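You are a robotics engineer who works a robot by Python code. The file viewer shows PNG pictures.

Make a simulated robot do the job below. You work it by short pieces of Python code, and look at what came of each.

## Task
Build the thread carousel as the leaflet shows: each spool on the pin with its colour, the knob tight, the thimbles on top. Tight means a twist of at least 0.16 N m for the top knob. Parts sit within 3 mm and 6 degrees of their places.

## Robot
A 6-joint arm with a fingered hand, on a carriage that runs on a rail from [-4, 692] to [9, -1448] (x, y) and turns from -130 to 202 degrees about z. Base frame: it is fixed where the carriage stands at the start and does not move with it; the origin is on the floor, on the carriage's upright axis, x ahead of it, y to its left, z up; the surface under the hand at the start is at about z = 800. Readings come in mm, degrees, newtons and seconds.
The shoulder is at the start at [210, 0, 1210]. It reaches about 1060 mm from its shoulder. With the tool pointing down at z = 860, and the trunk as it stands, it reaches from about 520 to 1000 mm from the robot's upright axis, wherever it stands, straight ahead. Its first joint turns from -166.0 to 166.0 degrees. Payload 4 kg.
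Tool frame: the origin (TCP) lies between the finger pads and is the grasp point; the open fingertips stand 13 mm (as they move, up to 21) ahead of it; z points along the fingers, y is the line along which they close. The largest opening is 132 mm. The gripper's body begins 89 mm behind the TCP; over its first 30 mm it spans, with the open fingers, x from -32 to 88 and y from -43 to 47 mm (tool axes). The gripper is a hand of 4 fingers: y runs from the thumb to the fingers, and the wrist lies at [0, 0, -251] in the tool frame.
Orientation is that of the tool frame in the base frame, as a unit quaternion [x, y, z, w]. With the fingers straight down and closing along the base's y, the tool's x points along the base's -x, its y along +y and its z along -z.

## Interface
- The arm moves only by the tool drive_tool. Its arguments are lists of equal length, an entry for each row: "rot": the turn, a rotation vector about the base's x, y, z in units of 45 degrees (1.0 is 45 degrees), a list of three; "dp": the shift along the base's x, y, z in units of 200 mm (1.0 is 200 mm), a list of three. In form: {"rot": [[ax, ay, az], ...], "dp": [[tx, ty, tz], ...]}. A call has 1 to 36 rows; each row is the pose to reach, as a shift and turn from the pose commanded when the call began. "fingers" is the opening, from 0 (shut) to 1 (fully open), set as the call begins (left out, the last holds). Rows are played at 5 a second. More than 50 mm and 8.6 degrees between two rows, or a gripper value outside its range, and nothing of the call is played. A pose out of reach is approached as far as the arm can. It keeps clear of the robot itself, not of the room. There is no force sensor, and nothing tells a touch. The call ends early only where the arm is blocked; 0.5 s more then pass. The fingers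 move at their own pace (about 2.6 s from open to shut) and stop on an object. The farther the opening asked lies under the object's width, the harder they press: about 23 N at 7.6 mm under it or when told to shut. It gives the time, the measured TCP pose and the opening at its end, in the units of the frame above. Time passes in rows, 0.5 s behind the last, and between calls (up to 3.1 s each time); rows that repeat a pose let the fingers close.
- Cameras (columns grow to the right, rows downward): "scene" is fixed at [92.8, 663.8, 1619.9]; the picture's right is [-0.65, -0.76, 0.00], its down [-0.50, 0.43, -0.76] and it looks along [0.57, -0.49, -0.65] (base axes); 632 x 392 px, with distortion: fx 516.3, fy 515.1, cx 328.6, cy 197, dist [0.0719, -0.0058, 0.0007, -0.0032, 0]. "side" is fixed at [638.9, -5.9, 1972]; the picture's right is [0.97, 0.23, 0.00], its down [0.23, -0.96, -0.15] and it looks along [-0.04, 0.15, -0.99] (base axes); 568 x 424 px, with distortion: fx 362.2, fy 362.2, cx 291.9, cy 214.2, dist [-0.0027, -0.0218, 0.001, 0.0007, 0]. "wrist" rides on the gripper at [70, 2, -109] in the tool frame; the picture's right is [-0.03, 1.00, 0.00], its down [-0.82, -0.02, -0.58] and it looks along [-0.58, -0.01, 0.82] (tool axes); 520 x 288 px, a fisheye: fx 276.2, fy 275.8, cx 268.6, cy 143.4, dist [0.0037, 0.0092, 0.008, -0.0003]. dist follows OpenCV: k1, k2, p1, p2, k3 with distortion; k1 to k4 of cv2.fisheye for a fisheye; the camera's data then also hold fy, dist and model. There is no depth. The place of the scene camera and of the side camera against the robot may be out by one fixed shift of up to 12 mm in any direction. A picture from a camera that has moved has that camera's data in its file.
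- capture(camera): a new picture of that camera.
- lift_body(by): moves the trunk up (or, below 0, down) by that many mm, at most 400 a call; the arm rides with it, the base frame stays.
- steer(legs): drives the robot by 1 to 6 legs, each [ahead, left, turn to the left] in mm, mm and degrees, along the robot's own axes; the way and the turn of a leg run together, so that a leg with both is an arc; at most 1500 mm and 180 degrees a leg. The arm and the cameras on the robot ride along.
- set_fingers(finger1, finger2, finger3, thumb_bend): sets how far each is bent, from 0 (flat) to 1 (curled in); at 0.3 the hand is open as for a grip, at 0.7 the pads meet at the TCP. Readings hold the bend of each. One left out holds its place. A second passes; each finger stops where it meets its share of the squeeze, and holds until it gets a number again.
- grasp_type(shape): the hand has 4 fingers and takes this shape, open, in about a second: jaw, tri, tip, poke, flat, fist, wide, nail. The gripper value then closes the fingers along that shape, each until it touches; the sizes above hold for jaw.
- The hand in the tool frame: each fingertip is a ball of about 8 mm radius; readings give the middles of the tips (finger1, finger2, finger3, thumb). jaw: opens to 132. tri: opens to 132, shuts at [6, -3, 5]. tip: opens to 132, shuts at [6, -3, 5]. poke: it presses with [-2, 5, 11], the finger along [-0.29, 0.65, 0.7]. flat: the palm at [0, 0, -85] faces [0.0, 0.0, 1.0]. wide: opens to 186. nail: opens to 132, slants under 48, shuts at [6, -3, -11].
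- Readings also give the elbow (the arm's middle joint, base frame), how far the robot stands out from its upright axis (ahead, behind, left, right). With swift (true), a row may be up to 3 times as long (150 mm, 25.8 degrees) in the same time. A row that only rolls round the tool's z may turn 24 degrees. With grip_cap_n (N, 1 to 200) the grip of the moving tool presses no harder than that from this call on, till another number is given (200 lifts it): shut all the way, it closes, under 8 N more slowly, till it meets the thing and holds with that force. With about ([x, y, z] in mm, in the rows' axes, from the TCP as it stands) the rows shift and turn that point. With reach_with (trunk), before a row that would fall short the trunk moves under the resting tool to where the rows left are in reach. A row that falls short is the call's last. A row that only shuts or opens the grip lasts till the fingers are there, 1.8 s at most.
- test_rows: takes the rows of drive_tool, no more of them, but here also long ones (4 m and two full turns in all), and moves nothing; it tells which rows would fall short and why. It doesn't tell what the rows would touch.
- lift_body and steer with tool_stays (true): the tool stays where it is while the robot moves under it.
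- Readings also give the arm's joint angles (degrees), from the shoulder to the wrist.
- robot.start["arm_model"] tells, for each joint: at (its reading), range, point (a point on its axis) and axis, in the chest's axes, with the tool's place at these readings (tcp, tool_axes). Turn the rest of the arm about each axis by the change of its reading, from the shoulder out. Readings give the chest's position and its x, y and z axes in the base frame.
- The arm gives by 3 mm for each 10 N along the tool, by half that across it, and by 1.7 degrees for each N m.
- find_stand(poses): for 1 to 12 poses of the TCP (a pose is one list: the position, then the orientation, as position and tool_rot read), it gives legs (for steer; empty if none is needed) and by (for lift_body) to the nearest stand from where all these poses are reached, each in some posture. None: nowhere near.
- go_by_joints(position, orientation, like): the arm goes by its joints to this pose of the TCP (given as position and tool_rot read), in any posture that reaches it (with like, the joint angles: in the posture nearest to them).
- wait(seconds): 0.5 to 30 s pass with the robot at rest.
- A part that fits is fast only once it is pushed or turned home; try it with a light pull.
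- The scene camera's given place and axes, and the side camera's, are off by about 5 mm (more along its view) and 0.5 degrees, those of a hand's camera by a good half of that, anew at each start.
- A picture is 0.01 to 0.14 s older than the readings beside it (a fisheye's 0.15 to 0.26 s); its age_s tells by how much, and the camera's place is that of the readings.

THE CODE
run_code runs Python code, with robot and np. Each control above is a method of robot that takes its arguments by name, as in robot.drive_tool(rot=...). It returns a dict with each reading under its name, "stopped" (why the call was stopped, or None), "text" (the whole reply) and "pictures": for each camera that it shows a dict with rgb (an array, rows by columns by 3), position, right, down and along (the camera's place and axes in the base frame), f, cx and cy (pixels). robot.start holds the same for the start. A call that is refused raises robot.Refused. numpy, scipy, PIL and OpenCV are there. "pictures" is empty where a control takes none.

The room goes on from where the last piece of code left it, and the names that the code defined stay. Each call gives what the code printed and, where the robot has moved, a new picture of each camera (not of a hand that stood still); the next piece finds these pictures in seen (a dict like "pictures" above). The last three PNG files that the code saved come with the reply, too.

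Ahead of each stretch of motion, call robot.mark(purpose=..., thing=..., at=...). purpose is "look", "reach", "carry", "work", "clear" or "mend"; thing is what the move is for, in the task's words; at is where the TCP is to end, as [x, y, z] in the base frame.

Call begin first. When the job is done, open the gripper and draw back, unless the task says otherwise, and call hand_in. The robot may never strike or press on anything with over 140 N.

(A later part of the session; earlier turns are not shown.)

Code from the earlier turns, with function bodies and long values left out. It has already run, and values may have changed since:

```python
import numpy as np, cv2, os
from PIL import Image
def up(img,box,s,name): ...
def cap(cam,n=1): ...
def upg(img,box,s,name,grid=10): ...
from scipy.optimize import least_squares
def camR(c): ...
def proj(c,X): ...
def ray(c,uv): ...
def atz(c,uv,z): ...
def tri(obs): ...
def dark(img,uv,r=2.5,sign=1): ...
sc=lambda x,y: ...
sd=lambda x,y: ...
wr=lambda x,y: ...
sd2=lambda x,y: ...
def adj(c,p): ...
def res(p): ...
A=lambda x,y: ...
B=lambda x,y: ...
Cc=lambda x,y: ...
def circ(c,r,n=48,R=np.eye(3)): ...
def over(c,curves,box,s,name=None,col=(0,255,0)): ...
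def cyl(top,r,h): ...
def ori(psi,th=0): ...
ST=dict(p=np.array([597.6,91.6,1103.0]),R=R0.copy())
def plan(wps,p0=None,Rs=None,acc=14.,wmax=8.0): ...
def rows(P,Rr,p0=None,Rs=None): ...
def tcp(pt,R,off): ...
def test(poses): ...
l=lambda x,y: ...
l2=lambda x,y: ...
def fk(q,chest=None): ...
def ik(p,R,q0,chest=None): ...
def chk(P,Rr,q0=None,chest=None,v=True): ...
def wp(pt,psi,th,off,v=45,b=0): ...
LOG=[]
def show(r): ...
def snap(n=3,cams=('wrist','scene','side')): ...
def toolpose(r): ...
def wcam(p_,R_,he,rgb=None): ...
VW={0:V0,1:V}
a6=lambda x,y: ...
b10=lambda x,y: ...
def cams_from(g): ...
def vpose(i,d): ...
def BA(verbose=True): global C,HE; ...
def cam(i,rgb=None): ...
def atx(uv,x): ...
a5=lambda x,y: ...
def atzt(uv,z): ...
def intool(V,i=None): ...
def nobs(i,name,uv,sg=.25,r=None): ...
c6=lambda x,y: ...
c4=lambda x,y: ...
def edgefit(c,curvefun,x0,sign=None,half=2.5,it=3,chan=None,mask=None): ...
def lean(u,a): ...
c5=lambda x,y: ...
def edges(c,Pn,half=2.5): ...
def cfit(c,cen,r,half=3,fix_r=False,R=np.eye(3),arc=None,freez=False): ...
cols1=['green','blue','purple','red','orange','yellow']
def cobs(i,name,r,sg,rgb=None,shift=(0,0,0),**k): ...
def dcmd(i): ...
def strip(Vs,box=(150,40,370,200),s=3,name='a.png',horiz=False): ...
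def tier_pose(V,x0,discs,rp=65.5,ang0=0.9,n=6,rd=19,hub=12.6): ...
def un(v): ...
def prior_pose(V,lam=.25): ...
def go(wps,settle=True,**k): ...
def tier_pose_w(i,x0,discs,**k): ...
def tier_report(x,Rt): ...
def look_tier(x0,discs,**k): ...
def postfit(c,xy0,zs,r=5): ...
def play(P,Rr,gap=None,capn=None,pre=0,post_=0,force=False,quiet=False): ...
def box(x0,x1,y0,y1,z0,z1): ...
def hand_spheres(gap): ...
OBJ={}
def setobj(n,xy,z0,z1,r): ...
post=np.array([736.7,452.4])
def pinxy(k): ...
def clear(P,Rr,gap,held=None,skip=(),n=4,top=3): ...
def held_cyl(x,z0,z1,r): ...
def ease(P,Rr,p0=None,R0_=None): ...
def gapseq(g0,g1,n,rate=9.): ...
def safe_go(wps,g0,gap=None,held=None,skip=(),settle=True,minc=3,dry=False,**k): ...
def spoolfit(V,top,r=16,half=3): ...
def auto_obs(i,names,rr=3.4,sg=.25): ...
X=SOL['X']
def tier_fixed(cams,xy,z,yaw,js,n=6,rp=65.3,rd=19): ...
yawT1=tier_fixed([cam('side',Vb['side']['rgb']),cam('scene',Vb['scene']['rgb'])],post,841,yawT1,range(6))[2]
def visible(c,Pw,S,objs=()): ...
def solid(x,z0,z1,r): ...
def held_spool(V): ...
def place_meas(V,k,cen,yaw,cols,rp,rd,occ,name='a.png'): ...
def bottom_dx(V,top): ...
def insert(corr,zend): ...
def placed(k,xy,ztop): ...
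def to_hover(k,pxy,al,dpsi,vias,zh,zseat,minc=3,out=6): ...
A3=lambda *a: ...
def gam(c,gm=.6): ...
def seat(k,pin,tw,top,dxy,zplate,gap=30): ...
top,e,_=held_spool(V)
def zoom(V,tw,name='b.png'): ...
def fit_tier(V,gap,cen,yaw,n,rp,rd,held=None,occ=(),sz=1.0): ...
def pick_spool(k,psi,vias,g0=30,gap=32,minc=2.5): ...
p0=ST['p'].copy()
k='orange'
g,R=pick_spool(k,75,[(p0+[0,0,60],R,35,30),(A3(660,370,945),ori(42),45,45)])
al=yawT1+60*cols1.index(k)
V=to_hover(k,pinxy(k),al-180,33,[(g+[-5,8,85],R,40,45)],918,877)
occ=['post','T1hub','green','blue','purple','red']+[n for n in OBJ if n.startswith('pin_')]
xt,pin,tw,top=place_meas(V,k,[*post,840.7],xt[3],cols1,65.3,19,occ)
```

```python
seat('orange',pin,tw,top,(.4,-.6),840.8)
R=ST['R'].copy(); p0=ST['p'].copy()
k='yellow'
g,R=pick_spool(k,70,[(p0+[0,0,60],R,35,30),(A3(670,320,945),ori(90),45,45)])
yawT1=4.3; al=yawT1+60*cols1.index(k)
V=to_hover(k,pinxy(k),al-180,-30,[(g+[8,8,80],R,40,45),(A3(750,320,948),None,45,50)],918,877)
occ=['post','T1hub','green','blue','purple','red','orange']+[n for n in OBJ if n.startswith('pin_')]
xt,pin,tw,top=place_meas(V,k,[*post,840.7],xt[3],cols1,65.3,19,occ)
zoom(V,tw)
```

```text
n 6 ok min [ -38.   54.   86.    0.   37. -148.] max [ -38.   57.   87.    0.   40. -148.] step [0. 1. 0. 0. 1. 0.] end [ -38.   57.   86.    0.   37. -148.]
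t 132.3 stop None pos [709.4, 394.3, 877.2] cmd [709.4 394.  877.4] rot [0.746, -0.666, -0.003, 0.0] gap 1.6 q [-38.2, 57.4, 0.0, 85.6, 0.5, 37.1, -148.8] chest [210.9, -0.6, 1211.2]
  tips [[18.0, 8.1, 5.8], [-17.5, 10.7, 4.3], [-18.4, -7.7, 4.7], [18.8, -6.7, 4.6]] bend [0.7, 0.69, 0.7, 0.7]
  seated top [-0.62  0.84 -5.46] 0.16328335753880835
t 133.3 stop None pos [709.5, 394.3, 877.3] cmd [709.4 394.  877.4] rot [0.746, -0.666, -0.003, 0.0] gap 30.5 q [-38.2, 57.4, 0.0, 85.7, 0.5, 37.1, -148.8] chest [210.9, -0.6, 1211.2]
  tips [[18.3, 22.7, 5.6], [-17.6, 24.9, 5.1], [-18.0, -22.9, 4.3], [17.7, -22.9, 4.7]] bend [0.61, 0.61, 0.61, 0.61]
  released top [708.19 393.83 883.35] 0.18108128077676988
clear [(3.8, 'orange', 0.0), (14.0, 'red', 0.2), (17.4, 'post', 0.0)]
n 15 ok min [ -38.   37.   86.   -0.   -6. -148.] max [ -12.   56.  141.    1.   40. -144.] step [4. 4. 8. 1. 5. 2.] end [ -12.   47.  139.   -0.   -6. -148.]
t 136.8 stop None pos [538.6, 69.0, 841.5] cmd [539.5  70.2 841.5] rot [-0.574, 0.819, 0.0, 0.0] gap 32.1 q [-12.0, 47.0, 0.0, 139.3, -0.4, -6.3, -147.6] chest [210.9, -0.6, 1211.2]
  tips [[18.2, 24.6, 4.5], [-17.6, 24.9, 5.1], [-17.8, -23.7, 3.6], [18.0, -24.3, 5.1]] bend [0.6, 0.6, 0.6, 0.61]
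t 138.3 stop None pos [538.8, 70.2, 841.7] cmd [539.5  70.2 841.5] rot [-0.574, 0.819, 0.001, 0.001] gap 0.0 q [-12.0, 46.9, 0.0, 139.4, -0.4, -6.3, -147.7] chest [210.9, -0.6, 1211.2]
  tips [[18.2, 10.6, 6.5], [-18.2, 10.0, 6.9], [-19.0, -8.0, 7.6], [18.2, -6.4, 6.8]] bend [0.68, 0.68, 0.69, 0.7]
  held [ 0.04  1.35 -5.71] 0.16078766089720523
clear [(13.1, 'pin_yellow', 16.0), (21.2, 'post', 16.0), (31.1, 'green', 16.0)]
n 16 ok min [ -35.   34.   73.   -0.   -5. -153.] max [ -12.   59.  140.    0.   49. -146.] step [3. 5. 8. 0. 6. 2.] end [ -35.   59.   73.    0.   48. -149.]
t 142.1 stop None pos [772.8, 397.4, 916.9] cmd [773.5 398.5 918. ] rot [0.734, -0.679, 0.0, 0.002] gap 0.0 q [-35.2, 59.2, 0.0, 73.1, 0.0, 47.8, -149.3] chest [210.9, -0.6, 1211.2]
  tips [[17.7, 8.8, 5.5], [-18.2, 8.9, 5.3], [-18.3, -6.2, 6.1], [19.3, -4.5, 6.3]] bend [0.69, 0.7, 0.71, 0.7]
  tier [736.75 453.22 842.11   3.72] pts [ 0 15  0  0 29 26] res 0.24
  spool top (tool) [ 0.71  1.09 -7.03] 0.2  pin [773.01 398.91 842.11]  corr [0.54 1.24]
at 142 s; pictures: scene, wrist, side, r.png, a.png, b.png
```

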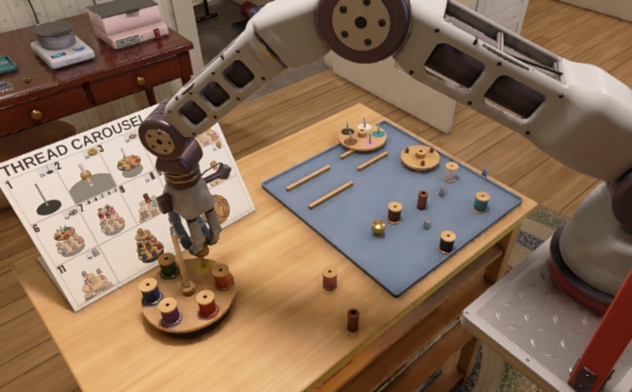

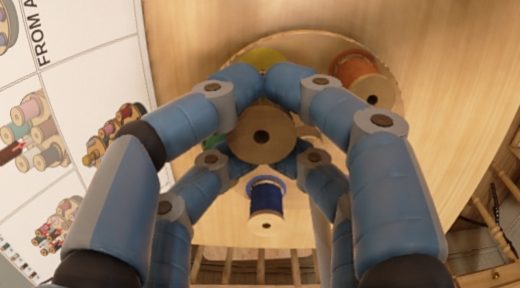

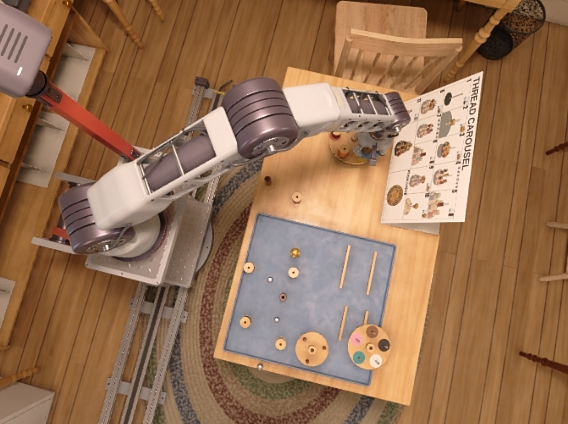

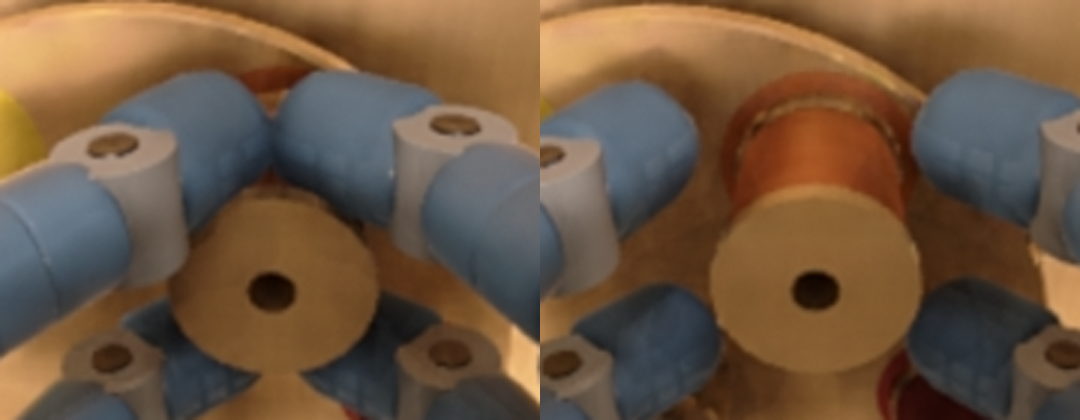

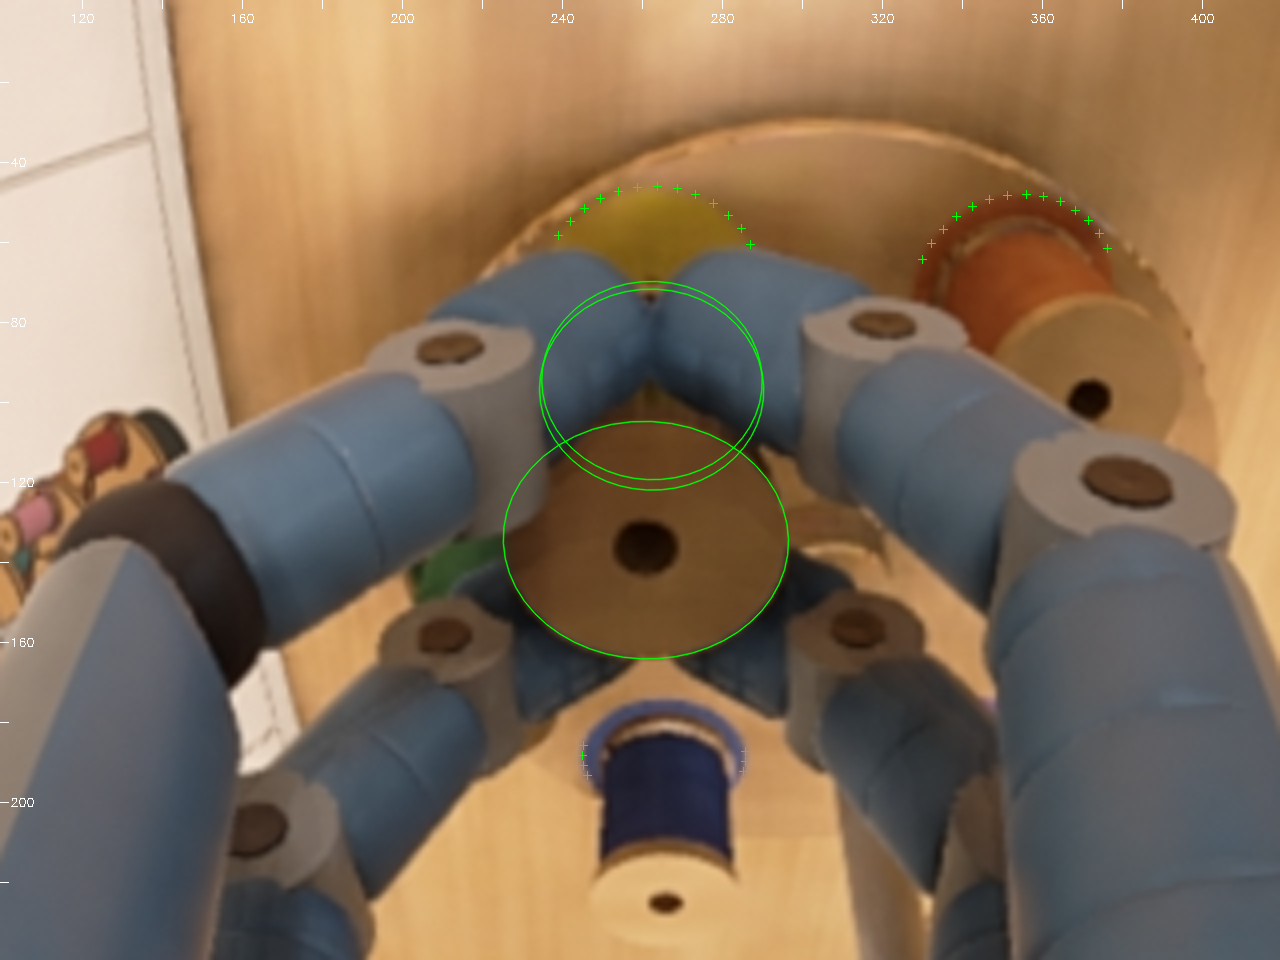

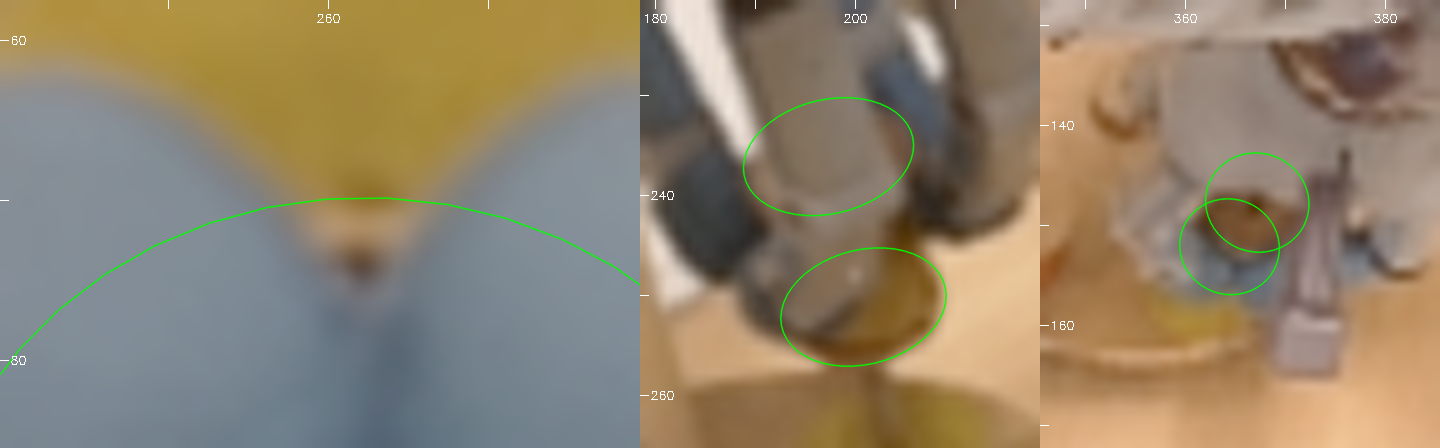

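```python
seat('yellow',pin,tw,top,(0,0),841.0,gap=27)
R=ST['R'].copy(); p0=ST['p'].copy()
Rs=ori(60); sp=X['spA']; print(sp,X['spB']); g=tcp(sp,Rs,[18,0,-8])
robot.mark(purpose='reach',thing='spacer',at=g.round().tolist())
safe_go([(p0+[0,0,60],R,35,30),(A3(720,320,945),ori(88),45,45),(g+[0,0,55],Rs,45,35),(g,Rs,18,0)],27,gap=34,skip=('spA',),minc=1)
V=snap(3); VW[max(VW)+1]=V
def toolcam(V): return dict(wcam(np.zeros(3),np.eye(3),HE),rgb=V['wrist']['rgb'])
c=toolcam(V); a=cfit(c,[18,0,-8],5.42,half=4); b=cfit(c,a[0],10.4,half=2); print(a,b)
over(c,[circ(a[0],a[1]),circ(b[0],b[1]),circ(b[0]+[0,0,45],b[1]),np.array([[18,25,5.]]),np.array([[18,-25,5.]])],(170,20,350,170),7,'a.png')
upg(V['scene']['rgb'],(120,215,260,345),7,'b.png')
```

```text
n 6 ok min [ -35.   60.   72.    0.   45. -149.] max [ -35.   63.   73.    0.   48. -149.] step [0. 1. 0. 0. 1. 0.] end [ -35.   63.   72.    0.   45. -149.]
t 143.6 stop None pos [772.4, 397.9, 876.2] cmd [774.  399.7 876.2] rot [0.734, -0.679, 0.0, 0.002] gap 0.0 q [-35.3, 63.3, 0.0, 71.8, 0.0, 45.1, -149.1] chest [210.9, -0.6, 1211.2]
  tips [[17.7, 8.8, 5.5], [-18.2, 8.9, 5.3], [-18.3, -6.2, 6.1], [19.3, -4.5, 6.3]] bend [0.69, 0.7, 0.71, 0.7]
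  seated top [ 0.66  0.98 -7.06] 0.1259453884090711
t 144.8 stop None pos [772.4, 397.8, 876.1] cmd [774.  399.7 876.2] rot [0.734, -0.679, 0.0, 0.002] gap 26.8 q [-35.3, 63.3, 0.0, 71.8, 0.0, 45.1, -149.2] chest [210.9, -0.6, 1211.2]
  tips [[18.2, 22.5, 4.2], [-17.4, 20.6, 5.9], [-18.4, -22.5, 4.9], [17.8, -21.3, 4.8]] bend [0.62, 0.62, 0.62, 0.62]
  released top [774.18 399.37 883.61] 0.18736472262897558
[493.65 252.97 845.95] [629.91 -92.71 851.5 ]
clear [(1.7, 'yellow', 1.0), (6.8, 'orange', 0.0), (10.6, 'green', 0.0)]
n 15 ok min [ -43.   40.   72.    0.    2. -149.] max [ -33.   62.  131.    0.   47. -107.] step [ 2.  5. 10.  0.  6.  7.] end [ -43.   48.  130.    0.    2. -107.]
t 148.1 stop None pos [503.1, 268.8, 837.8] cmd [502.6 268.6 837.9] rot [-0.5, 0.866, 0.0, 0.002] gap 32.8 q [-42.7, 48.0, 0.0, 129.7, -2.5, 2.1, -104.7] chest [210.9, -0.6, 1211.2]
  tips [[17.7, 24.8, 4.8], [-18.7, 25.0, 6.1], [-17.6, -25.2, 5.2], [17.9, -24.6, 4.9]] bend [0.6, 0.6, 0.6, 0.6]
(array([20.18, -0.48, -8.  ]), np.float64(5.297901662615838), np.float64(0.04878049556511346), np.float64(1.0)) (array([21.05, -0.36, -8.  ]), np.float64(10.410318164421666), np.float64(0.2105243749781818), np.float64(1.0))
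at 148 s; pictures: scene, wrist, side, r.png, a.png, b.png
```

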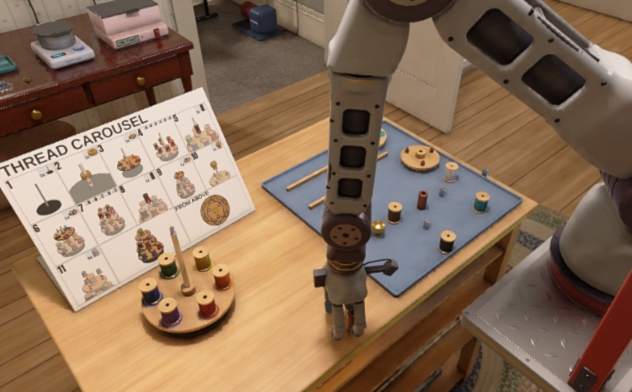

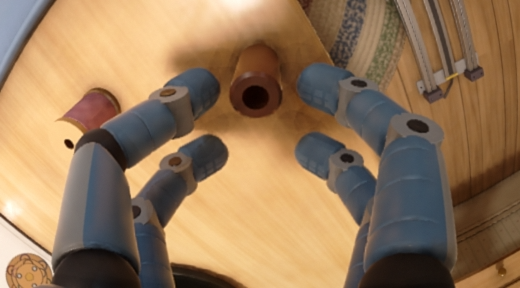

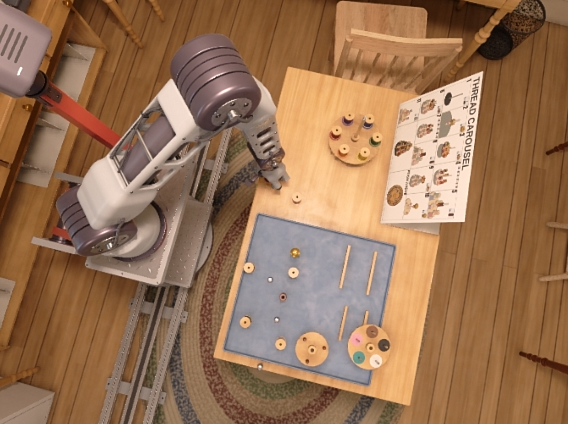

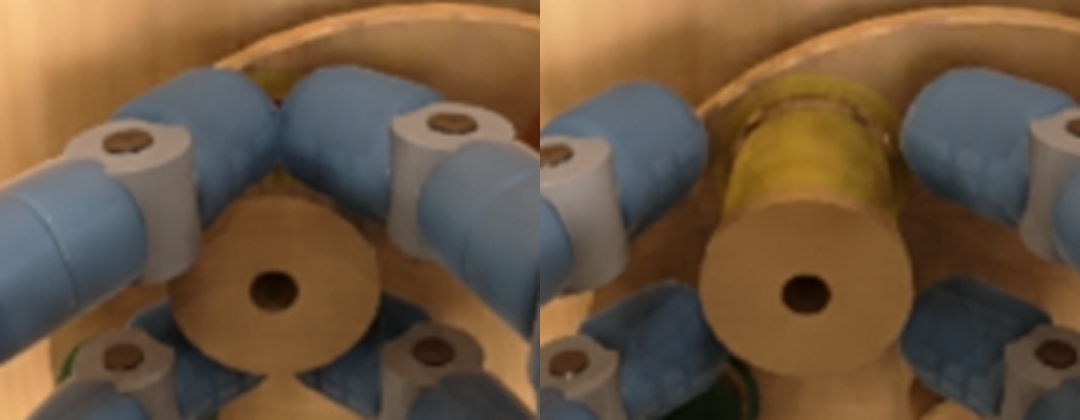

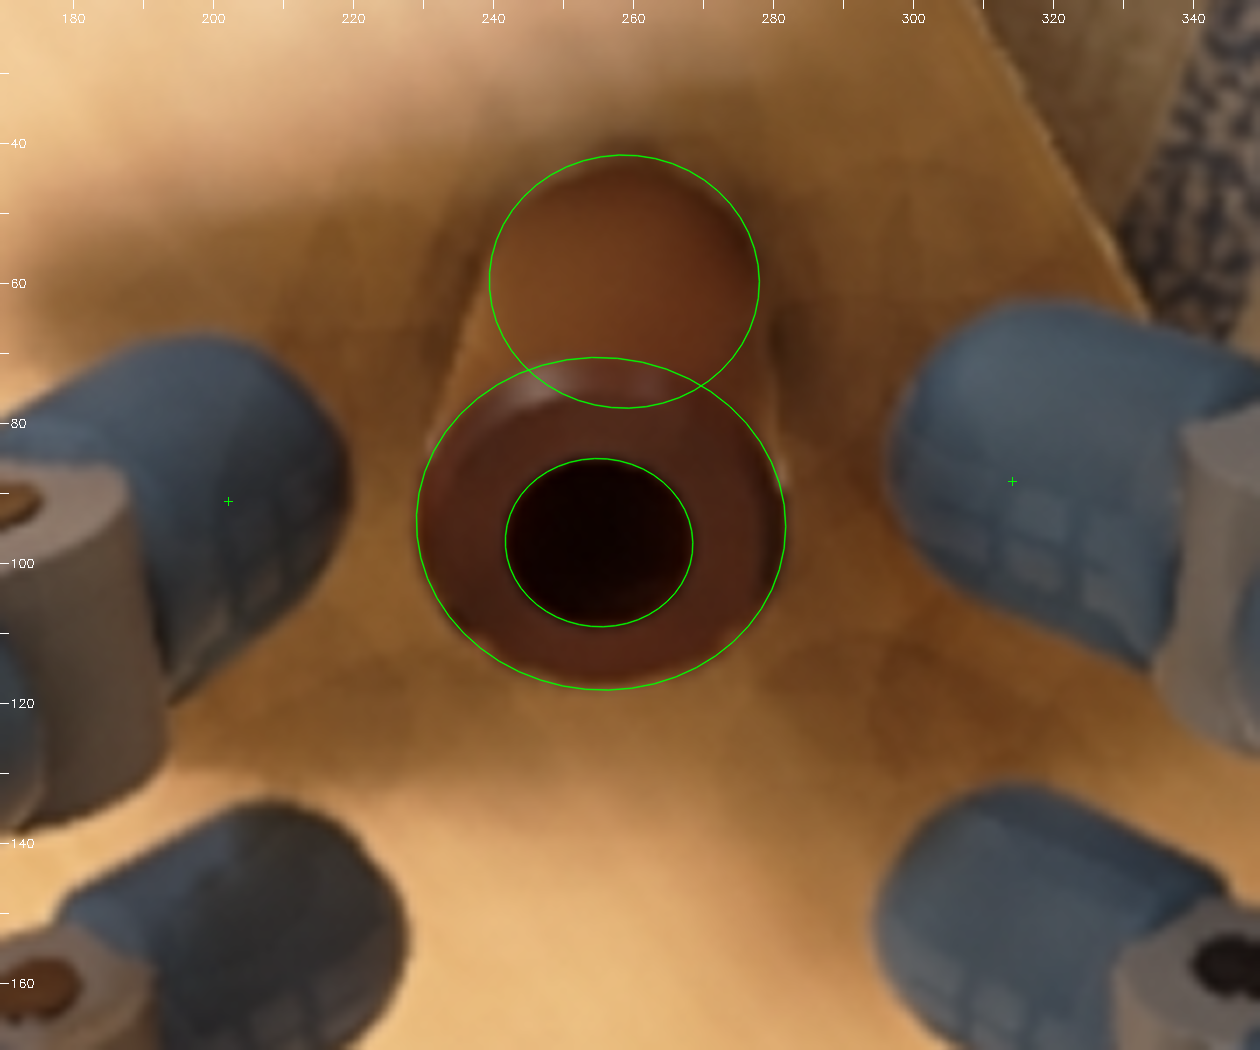

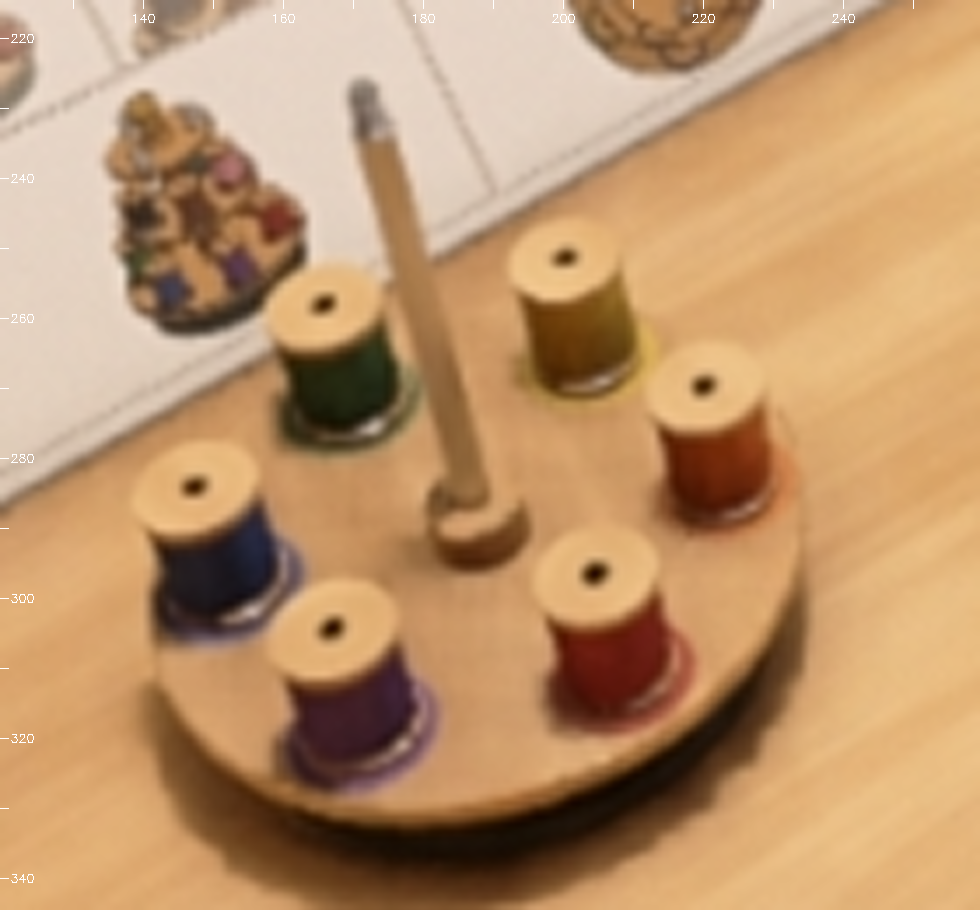

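```python
import inspect
V=snap(3)
Image.fromarray(cv2.resize(V['wrist']['rgb'],None,fx=2.5,fy=2.5,interpolation=cv2.INTER_CUBIC)).save('a.png')
Image.fromarray(cv2.resize(V['scene']['rgb'],None,fx=2,fy=2,interpolation=cv2.INTER_CUBIC)).save('b.png')
Image.fromarray(cv2.resize(V['side']['rgb'],None,fx=2,fy=2,interpolation=cv2.INTER_CUBIC)).save('c.png')
```

```text
at 148 s; pictures: a.png, b.png, c.png
```

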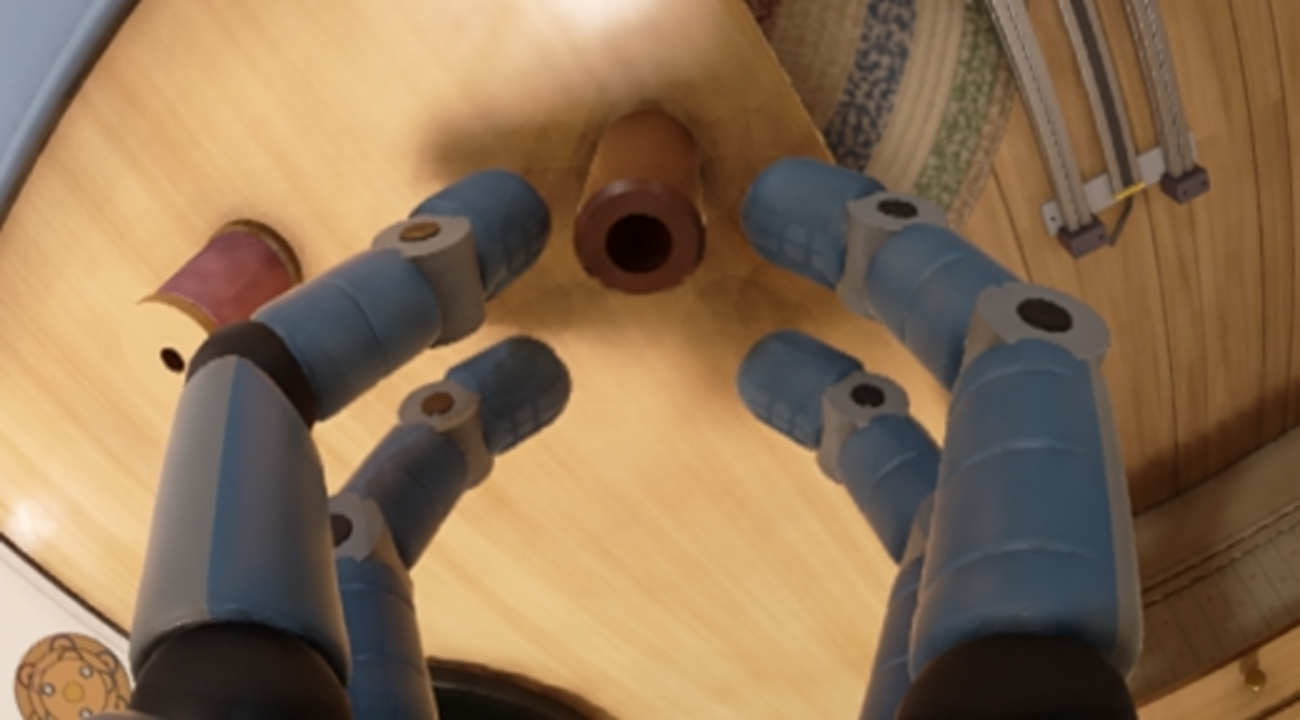

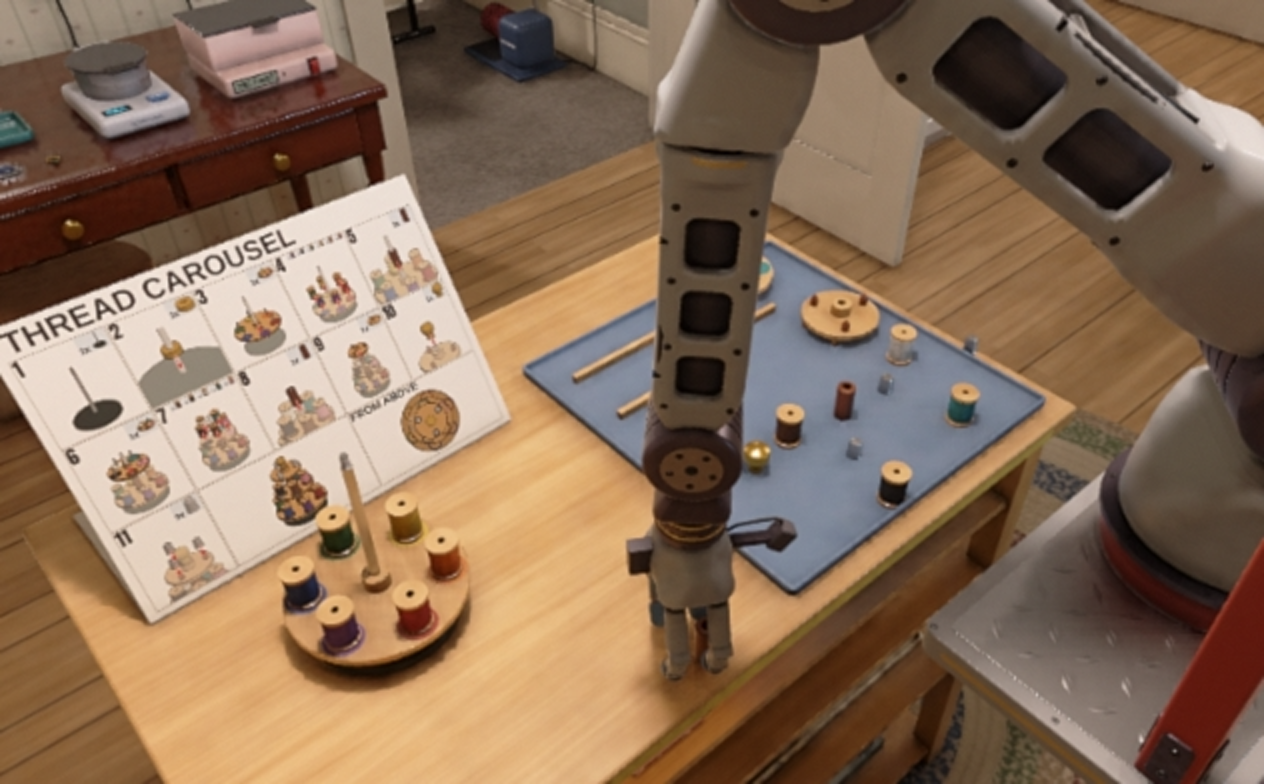

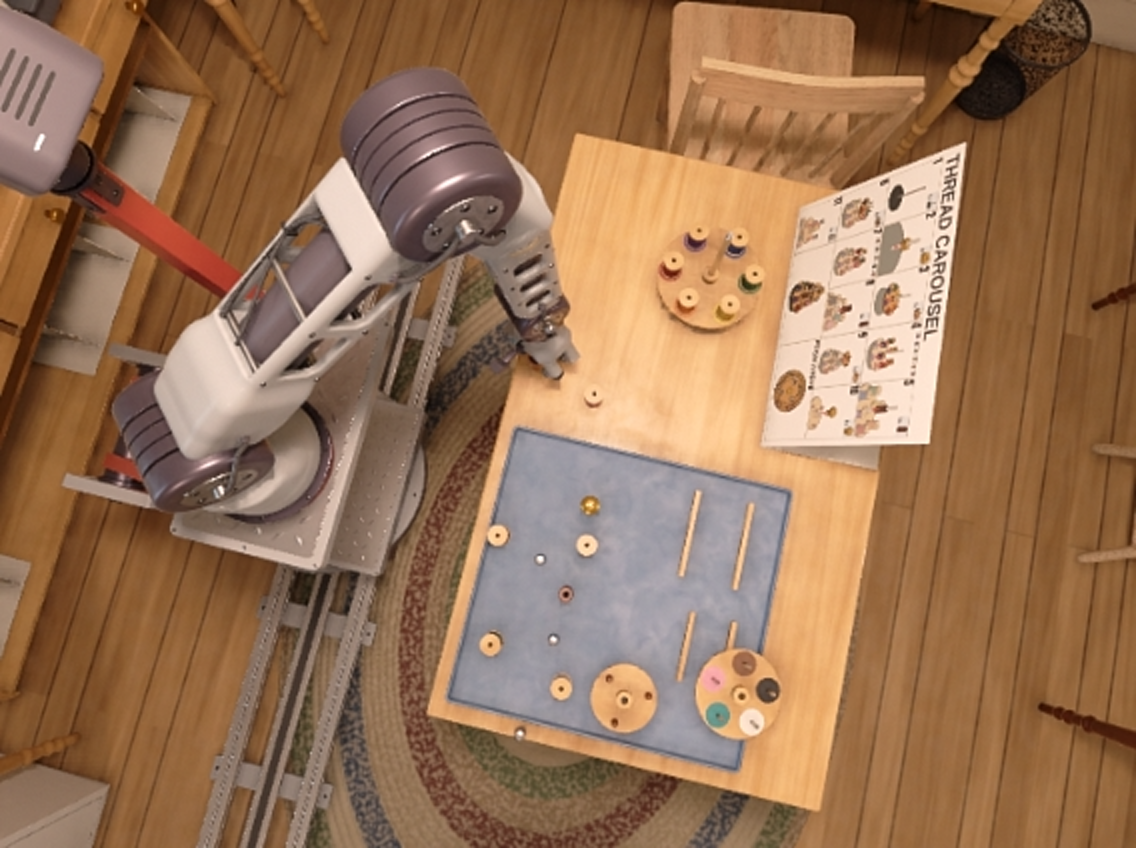

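```python
c=toolcam(V)
a=cfit(c,[20,-.5,-8],10.3,half=3); print(a)
b=cfit(c,[20,-.5,-8],5.3,half=3); print(b)
tips=np.array(ST['r']['fingertips'])
cv=[circ(a[0],a[1]),circ(b[0],b[1]),circ(a[0]+[0,0,45],10.3),circ(a[0]+[0,0,13],10.3)]+[t[None] for t in tips]
def sph(c,p,r):
    v=p-c['position']; v/=np.linalg.norm(v); e1=np.cross(v,[0,1,0]); e1/=np.linalg.norm(e1); e2=np.cross(v,e1)
    return circ(p,r,48,np.c_[e1,e2,v])
cv+=[sph(c,t,8) for t in tips]
over(gam(c),cv,(170,30,360,190),6,'a.png')
```

```text
(array([21.06, -0.37, -8.  ]), np.float64(10.402201331380672), np.float64(0.21016799165543615), np.float64(1.0))
(array([20.19, -0.49, -8.  ]), np.float64(5.296080250835647), np.float64(0.06130161046049799), np.float64(1.0))
at 148 s; pictures: a.png
```

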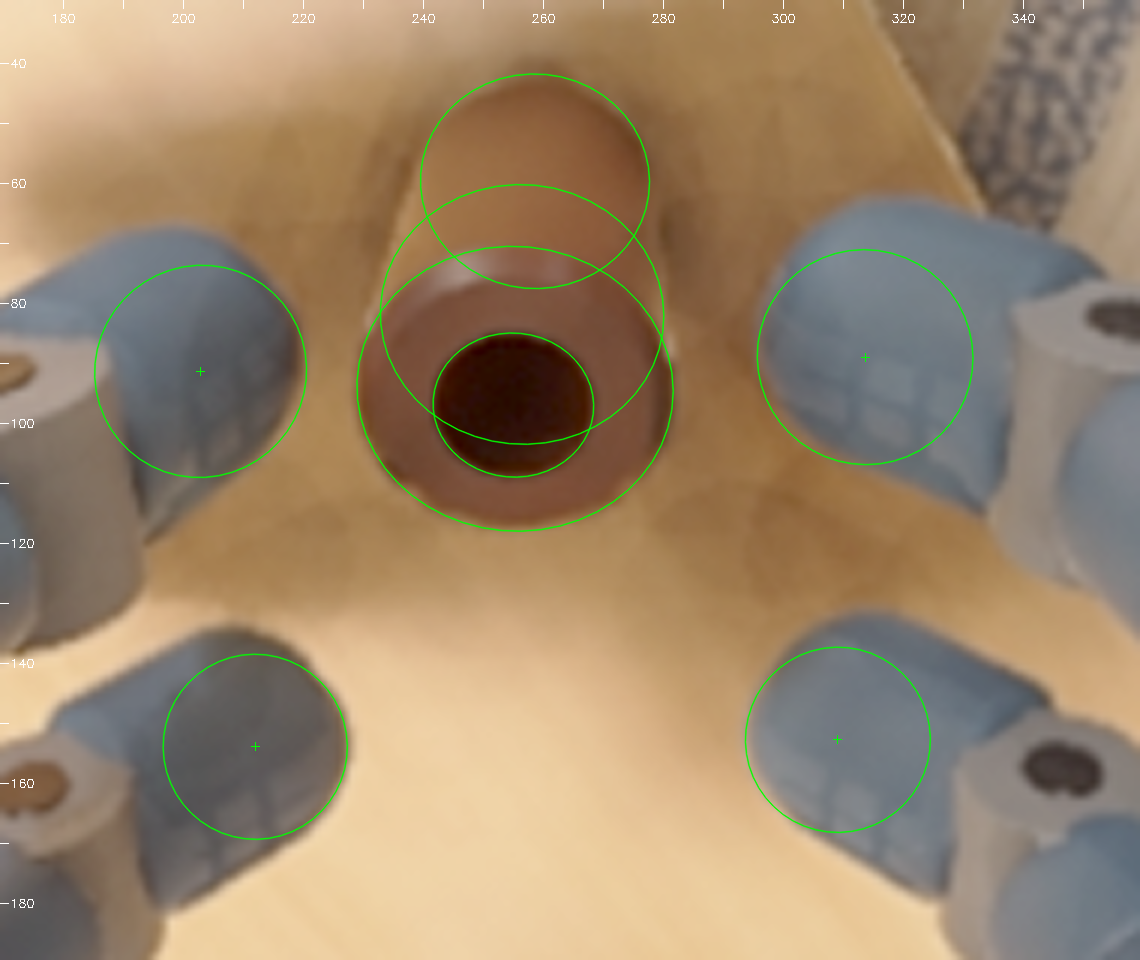

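```python
R=ST['R']; g=ST['p']+R@[1.2,-0.3,0]
robot.mark(purpose='reach',thing='spacer',at=g.round().tolist())
play([g,g],[R,R],gap=0,capn=4)
V=snap(3,('wrist',)); c=toolcam(V)
b=cfit(c,[18.5,-.3,-8],5.3,half=3,freez=True); print(b); print(ST['r']['fingertips'],ST['r']['finger_gap'])
over(gam(c),[circ(b[0],5.3),circ(b[0],10.4),circ(b[0]+[0,0,45],10.4)],(170,30,360,190),6,'a.png')
```

```text
n 2 ok min [ -42.   48.  130.    0.    2. -108.] max [ -42.   48.  130.    0.    2. -108.] step [0. 0. 0. 3. 0. 3.] end [ -42.   48.  130.    0.    2. -108.]
t 148.9 stop None pos [501.8, 267.4, 837.6] cmd [502.3 267.4 837.9] rot [-0.5, 0.866, 0.0, 0.002] gap 12.8 q [-42.7, 48.0, 0.0, 129.9, -2.7, 2.0, -104.6] chest [210.9, -0.6, 1211.2]
  tips [[17.9, 17.7, 5.9], [-18.5, 13.7, 6.2], [-17.6, -15.1, 6.7], [18.0, -16.3, 5.4]] bend [0.64, 0.66, 0.66, 0.66]
(array([19.25,  0.76, -9.5 ]), 5.3, np.float64(0.08331740887715122), np.float64(1.0))
[[17.9, 17.7, 5.9], [-18.5, 13.7, 6.2], [-17.6, -15.1, 6.7], [18.0, -16.3, 5.4]] 12.8
at 149 s; pictures: scene, wrist, side, a.png
```

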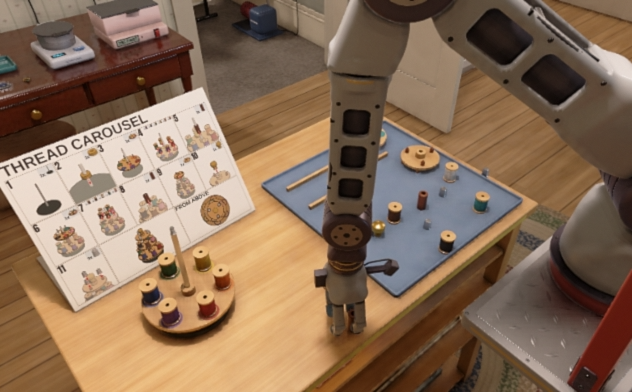

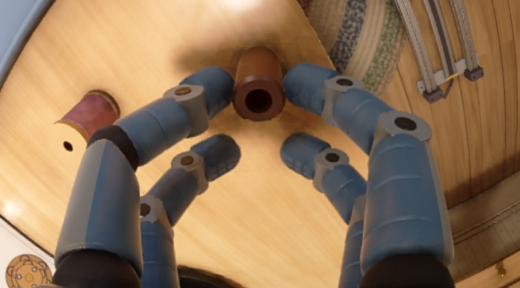

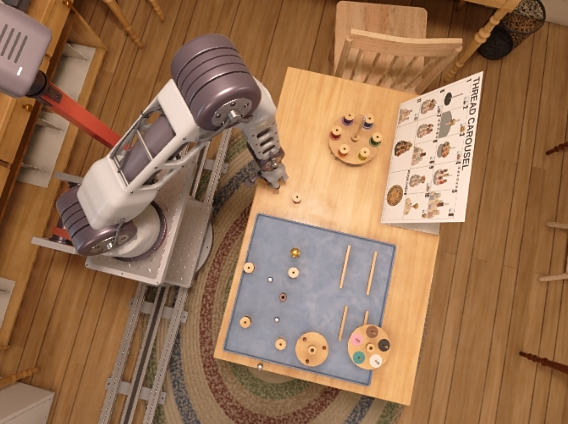

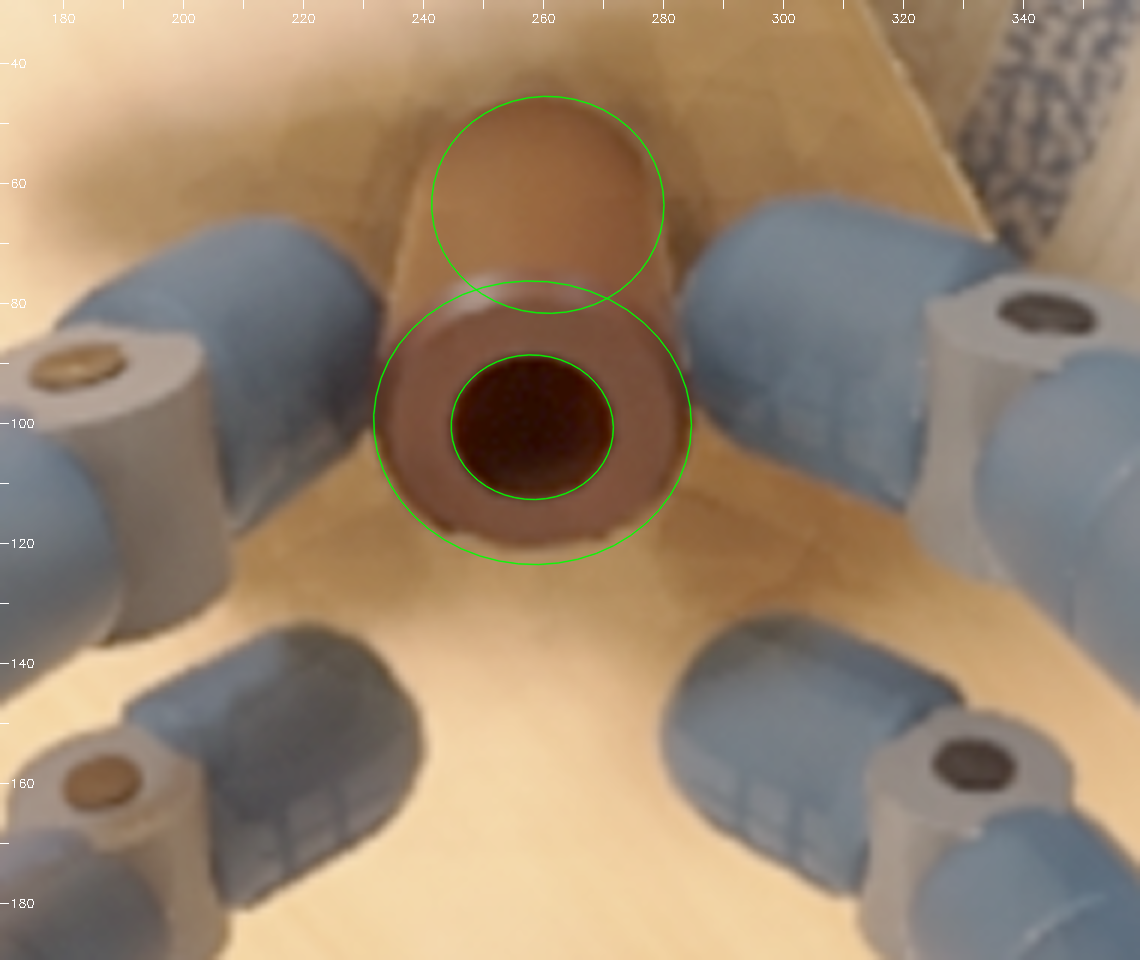

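```python
R=ST['R']; hov=tcp(np.r_[post,1022],R,[19,.7,36.5]); print(hov)
robot.mark(purpose='carry',thing='spacer',at=[round(hov[0]),round(hov[1]),931])
go([(ST['p']+[0,0,10],R,8,0),(ST['p']+[3,3,35],R,14,0)],settle=False)
V=snap(3,('wrist',)); c=toolcam(V)
b=cfit(c,b[0],5.3,half=3,freez=True); print(b); print(ST['r']['fingertips'],ST['r']['finger_gap'])
over(gam(c),[circ(b[0],5.3),circ(b[0],10),circ(b[0]+[0,0,45],10)],(170,30,360,190),6,'a.png')
```

```text
[ 746.81  468.5  1058.5 ]
n 4 ok min [ -43.   43.  130.    0.    3. -108.] max [ -42.   47.  131.    0.    6. -108.] step [0. 2. 0. 3. 2. 3.] end [ -43.   43.  131.    0.    6. -108.]
t 150.3 stop None pos [504.2, 271.6, 873.5] cmd [505.3 270.4 872.9] rot [-0.5, 0.866, 0.0, 0.002] gap 3.5 q [-42.7, 42.9, 0.0, 130.7, -1.0, 6.3, -106.2] chest [211.0, -0.6, 1211.2]
  tips [[19.0, 11.7, 4.5], [-17.9, 6.6, 6.2], [-18.4, -7.8, 5.9], [17.9, -10.8, 5.0]] bend [0.68, 0.7, 0.7, 0.68]
(array([10.16, -0.8 ,  9.12]), 5.3, np.float64(0.34707237161062765), np.float64(0.8556701030927835))
[[19.0, 11.7, 4.5], [-17.9, 6.6, 6.2], [-18.4, -7.8, 5.9], [17.9, -10.8, 5.0]] 3.5
at 150 s; pictures: scene, wrist, side, a.png
```

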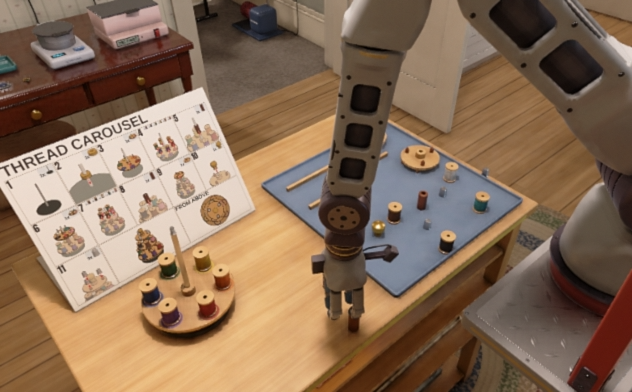

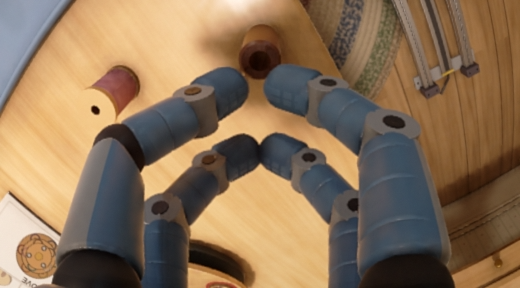

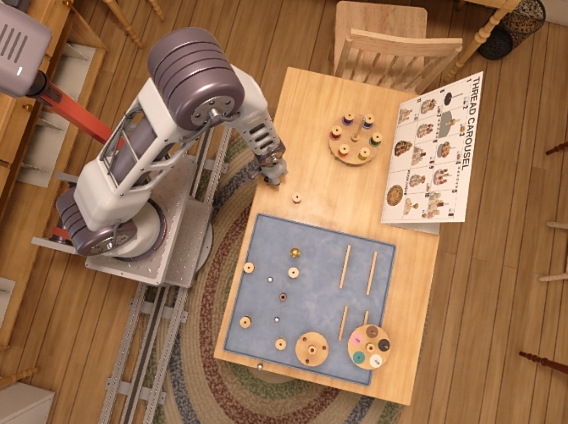

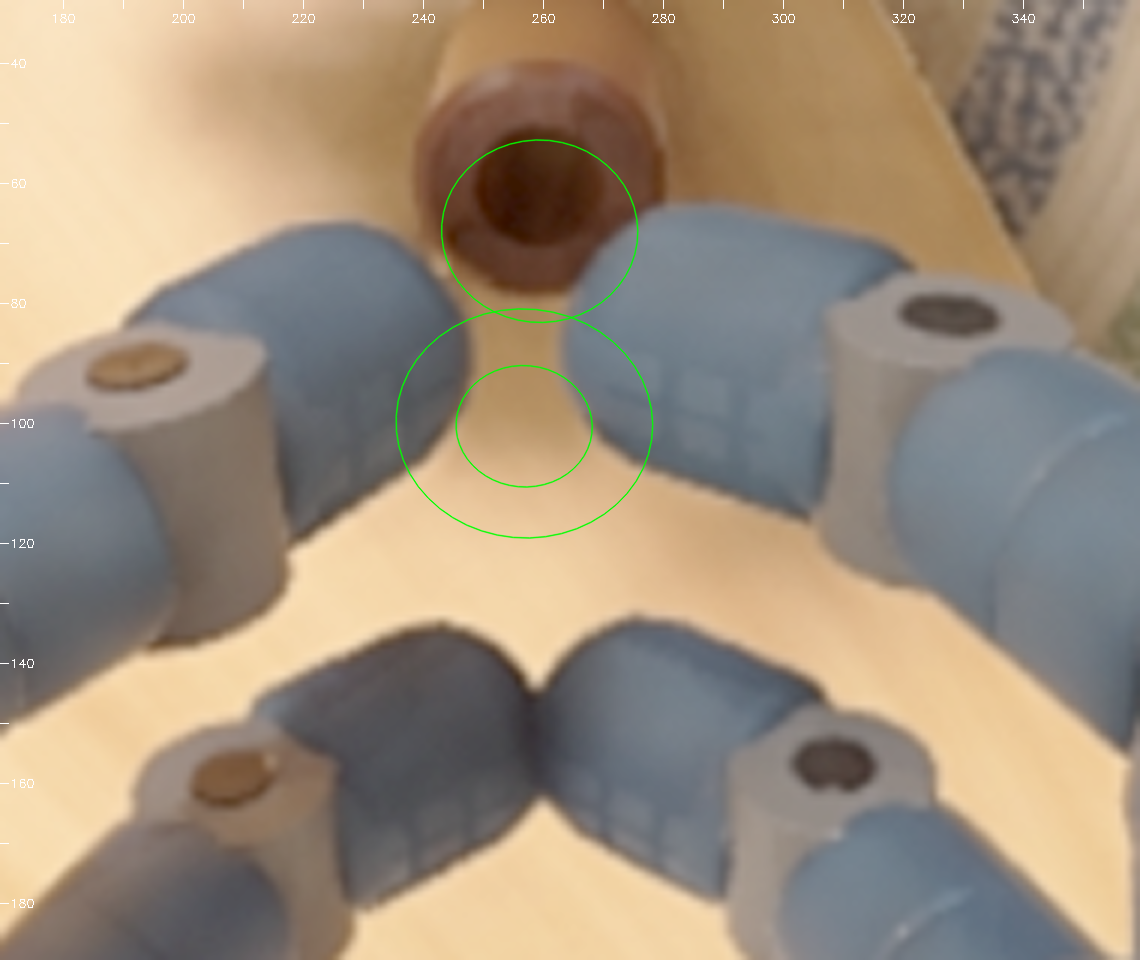

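```python
for z in (20,23,26,29):
    p0=atz(c,[259.3,60.5],z); b=cfit(c,p0,5.3,half=3); print(z,b)
p0=atz(c,[259.3,60.5],24); b=cfit(c,p0,5.3,half=3,freez=True); print(b, ST['p']+ST['R']@b[0])
V=snap(3)
over(gam(c),[circ(b[0],5.3),circ(b[0],10),circ(b[0]+[0,0,45],10)],(200,0,320,110),8,'a.png')
u=proj(V['scene'],X['spA'])[0].round().astype(int)
over(gam(V['scene'],.8),cyl(X['spA'],10,45),(u[0]-40,u[1]-40,u[0]+40,u[1]+40),10,'b.png')
for l in LOG[-4:]: print(l[0],l[2]['time_s'],l[2]['fingertips'],l[2]['bend'],l[2]['finger_gap'])
```

```text
20 (array([26.27,  0.63, 20.  ]), np.float64(5.094501802800806), np.float64(0.10966536729693763), np.float64(1.0))
23 (array([25.3 ,  0.51, 23.  ]), np.float64(5.215107087174848), np.float64(0.10967835512396645), np.float64(1.0))
26 (array([24.32,  0.39, 26.  ]), np.float64(5.335715210632634), np.float64(0.10967632535574083), np.float64(1.0))
29 (array([23.34,  0.27, 29.  ]), np.float64(5.45632458619218), np.float64(0.10967901403843376), np.float64(1.0))
(array([24.61,  0.43, 25.11]), 5.3, np.float64(0.10967843029456331), np.float64(1.0)) [492.63 249.27 847.84]
[774.04 399.7  876.17] 144.8 [[18.2, 22.5, 4.2], [-17.4, 20.6, 5.9], [-18.4, -22.5, 4.9], [17.8, -21.3, 4.8]] [0.62, 0.62, 0.62, 0.62] 26.8
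[502.65 268.56 837.95] 148.1 [[17.7, 24.8, 4.8], [-18.7, 25.0, 6.1], [-17.6, -25.2, 5.2], [17.9, -24.6, 4.9]] [0.6, 0.6, 0.6, 0.6] 32.8
[502.31 267.37 837.95] 148.9 [[17.9, 17.7, 5.9], [-18.5, 13.7, 6.2], [-17.6, -15.1, 6.7], [18.0, -16.3, 5.4]] [0.64, 0.66, 0.66, 0.66] 12.8
[505.31 270.37 872.95] 150.3 [[19.0, 11.7, 4.5], [-17.9, 6.6, 6.2], [-18.4, -7.8, 5.9], [17.9, -10.8, 5.0]] [0.68, 0.7, 0.7, 0.68] 3.5
at 150 s; pictures: a.png, b.png
```

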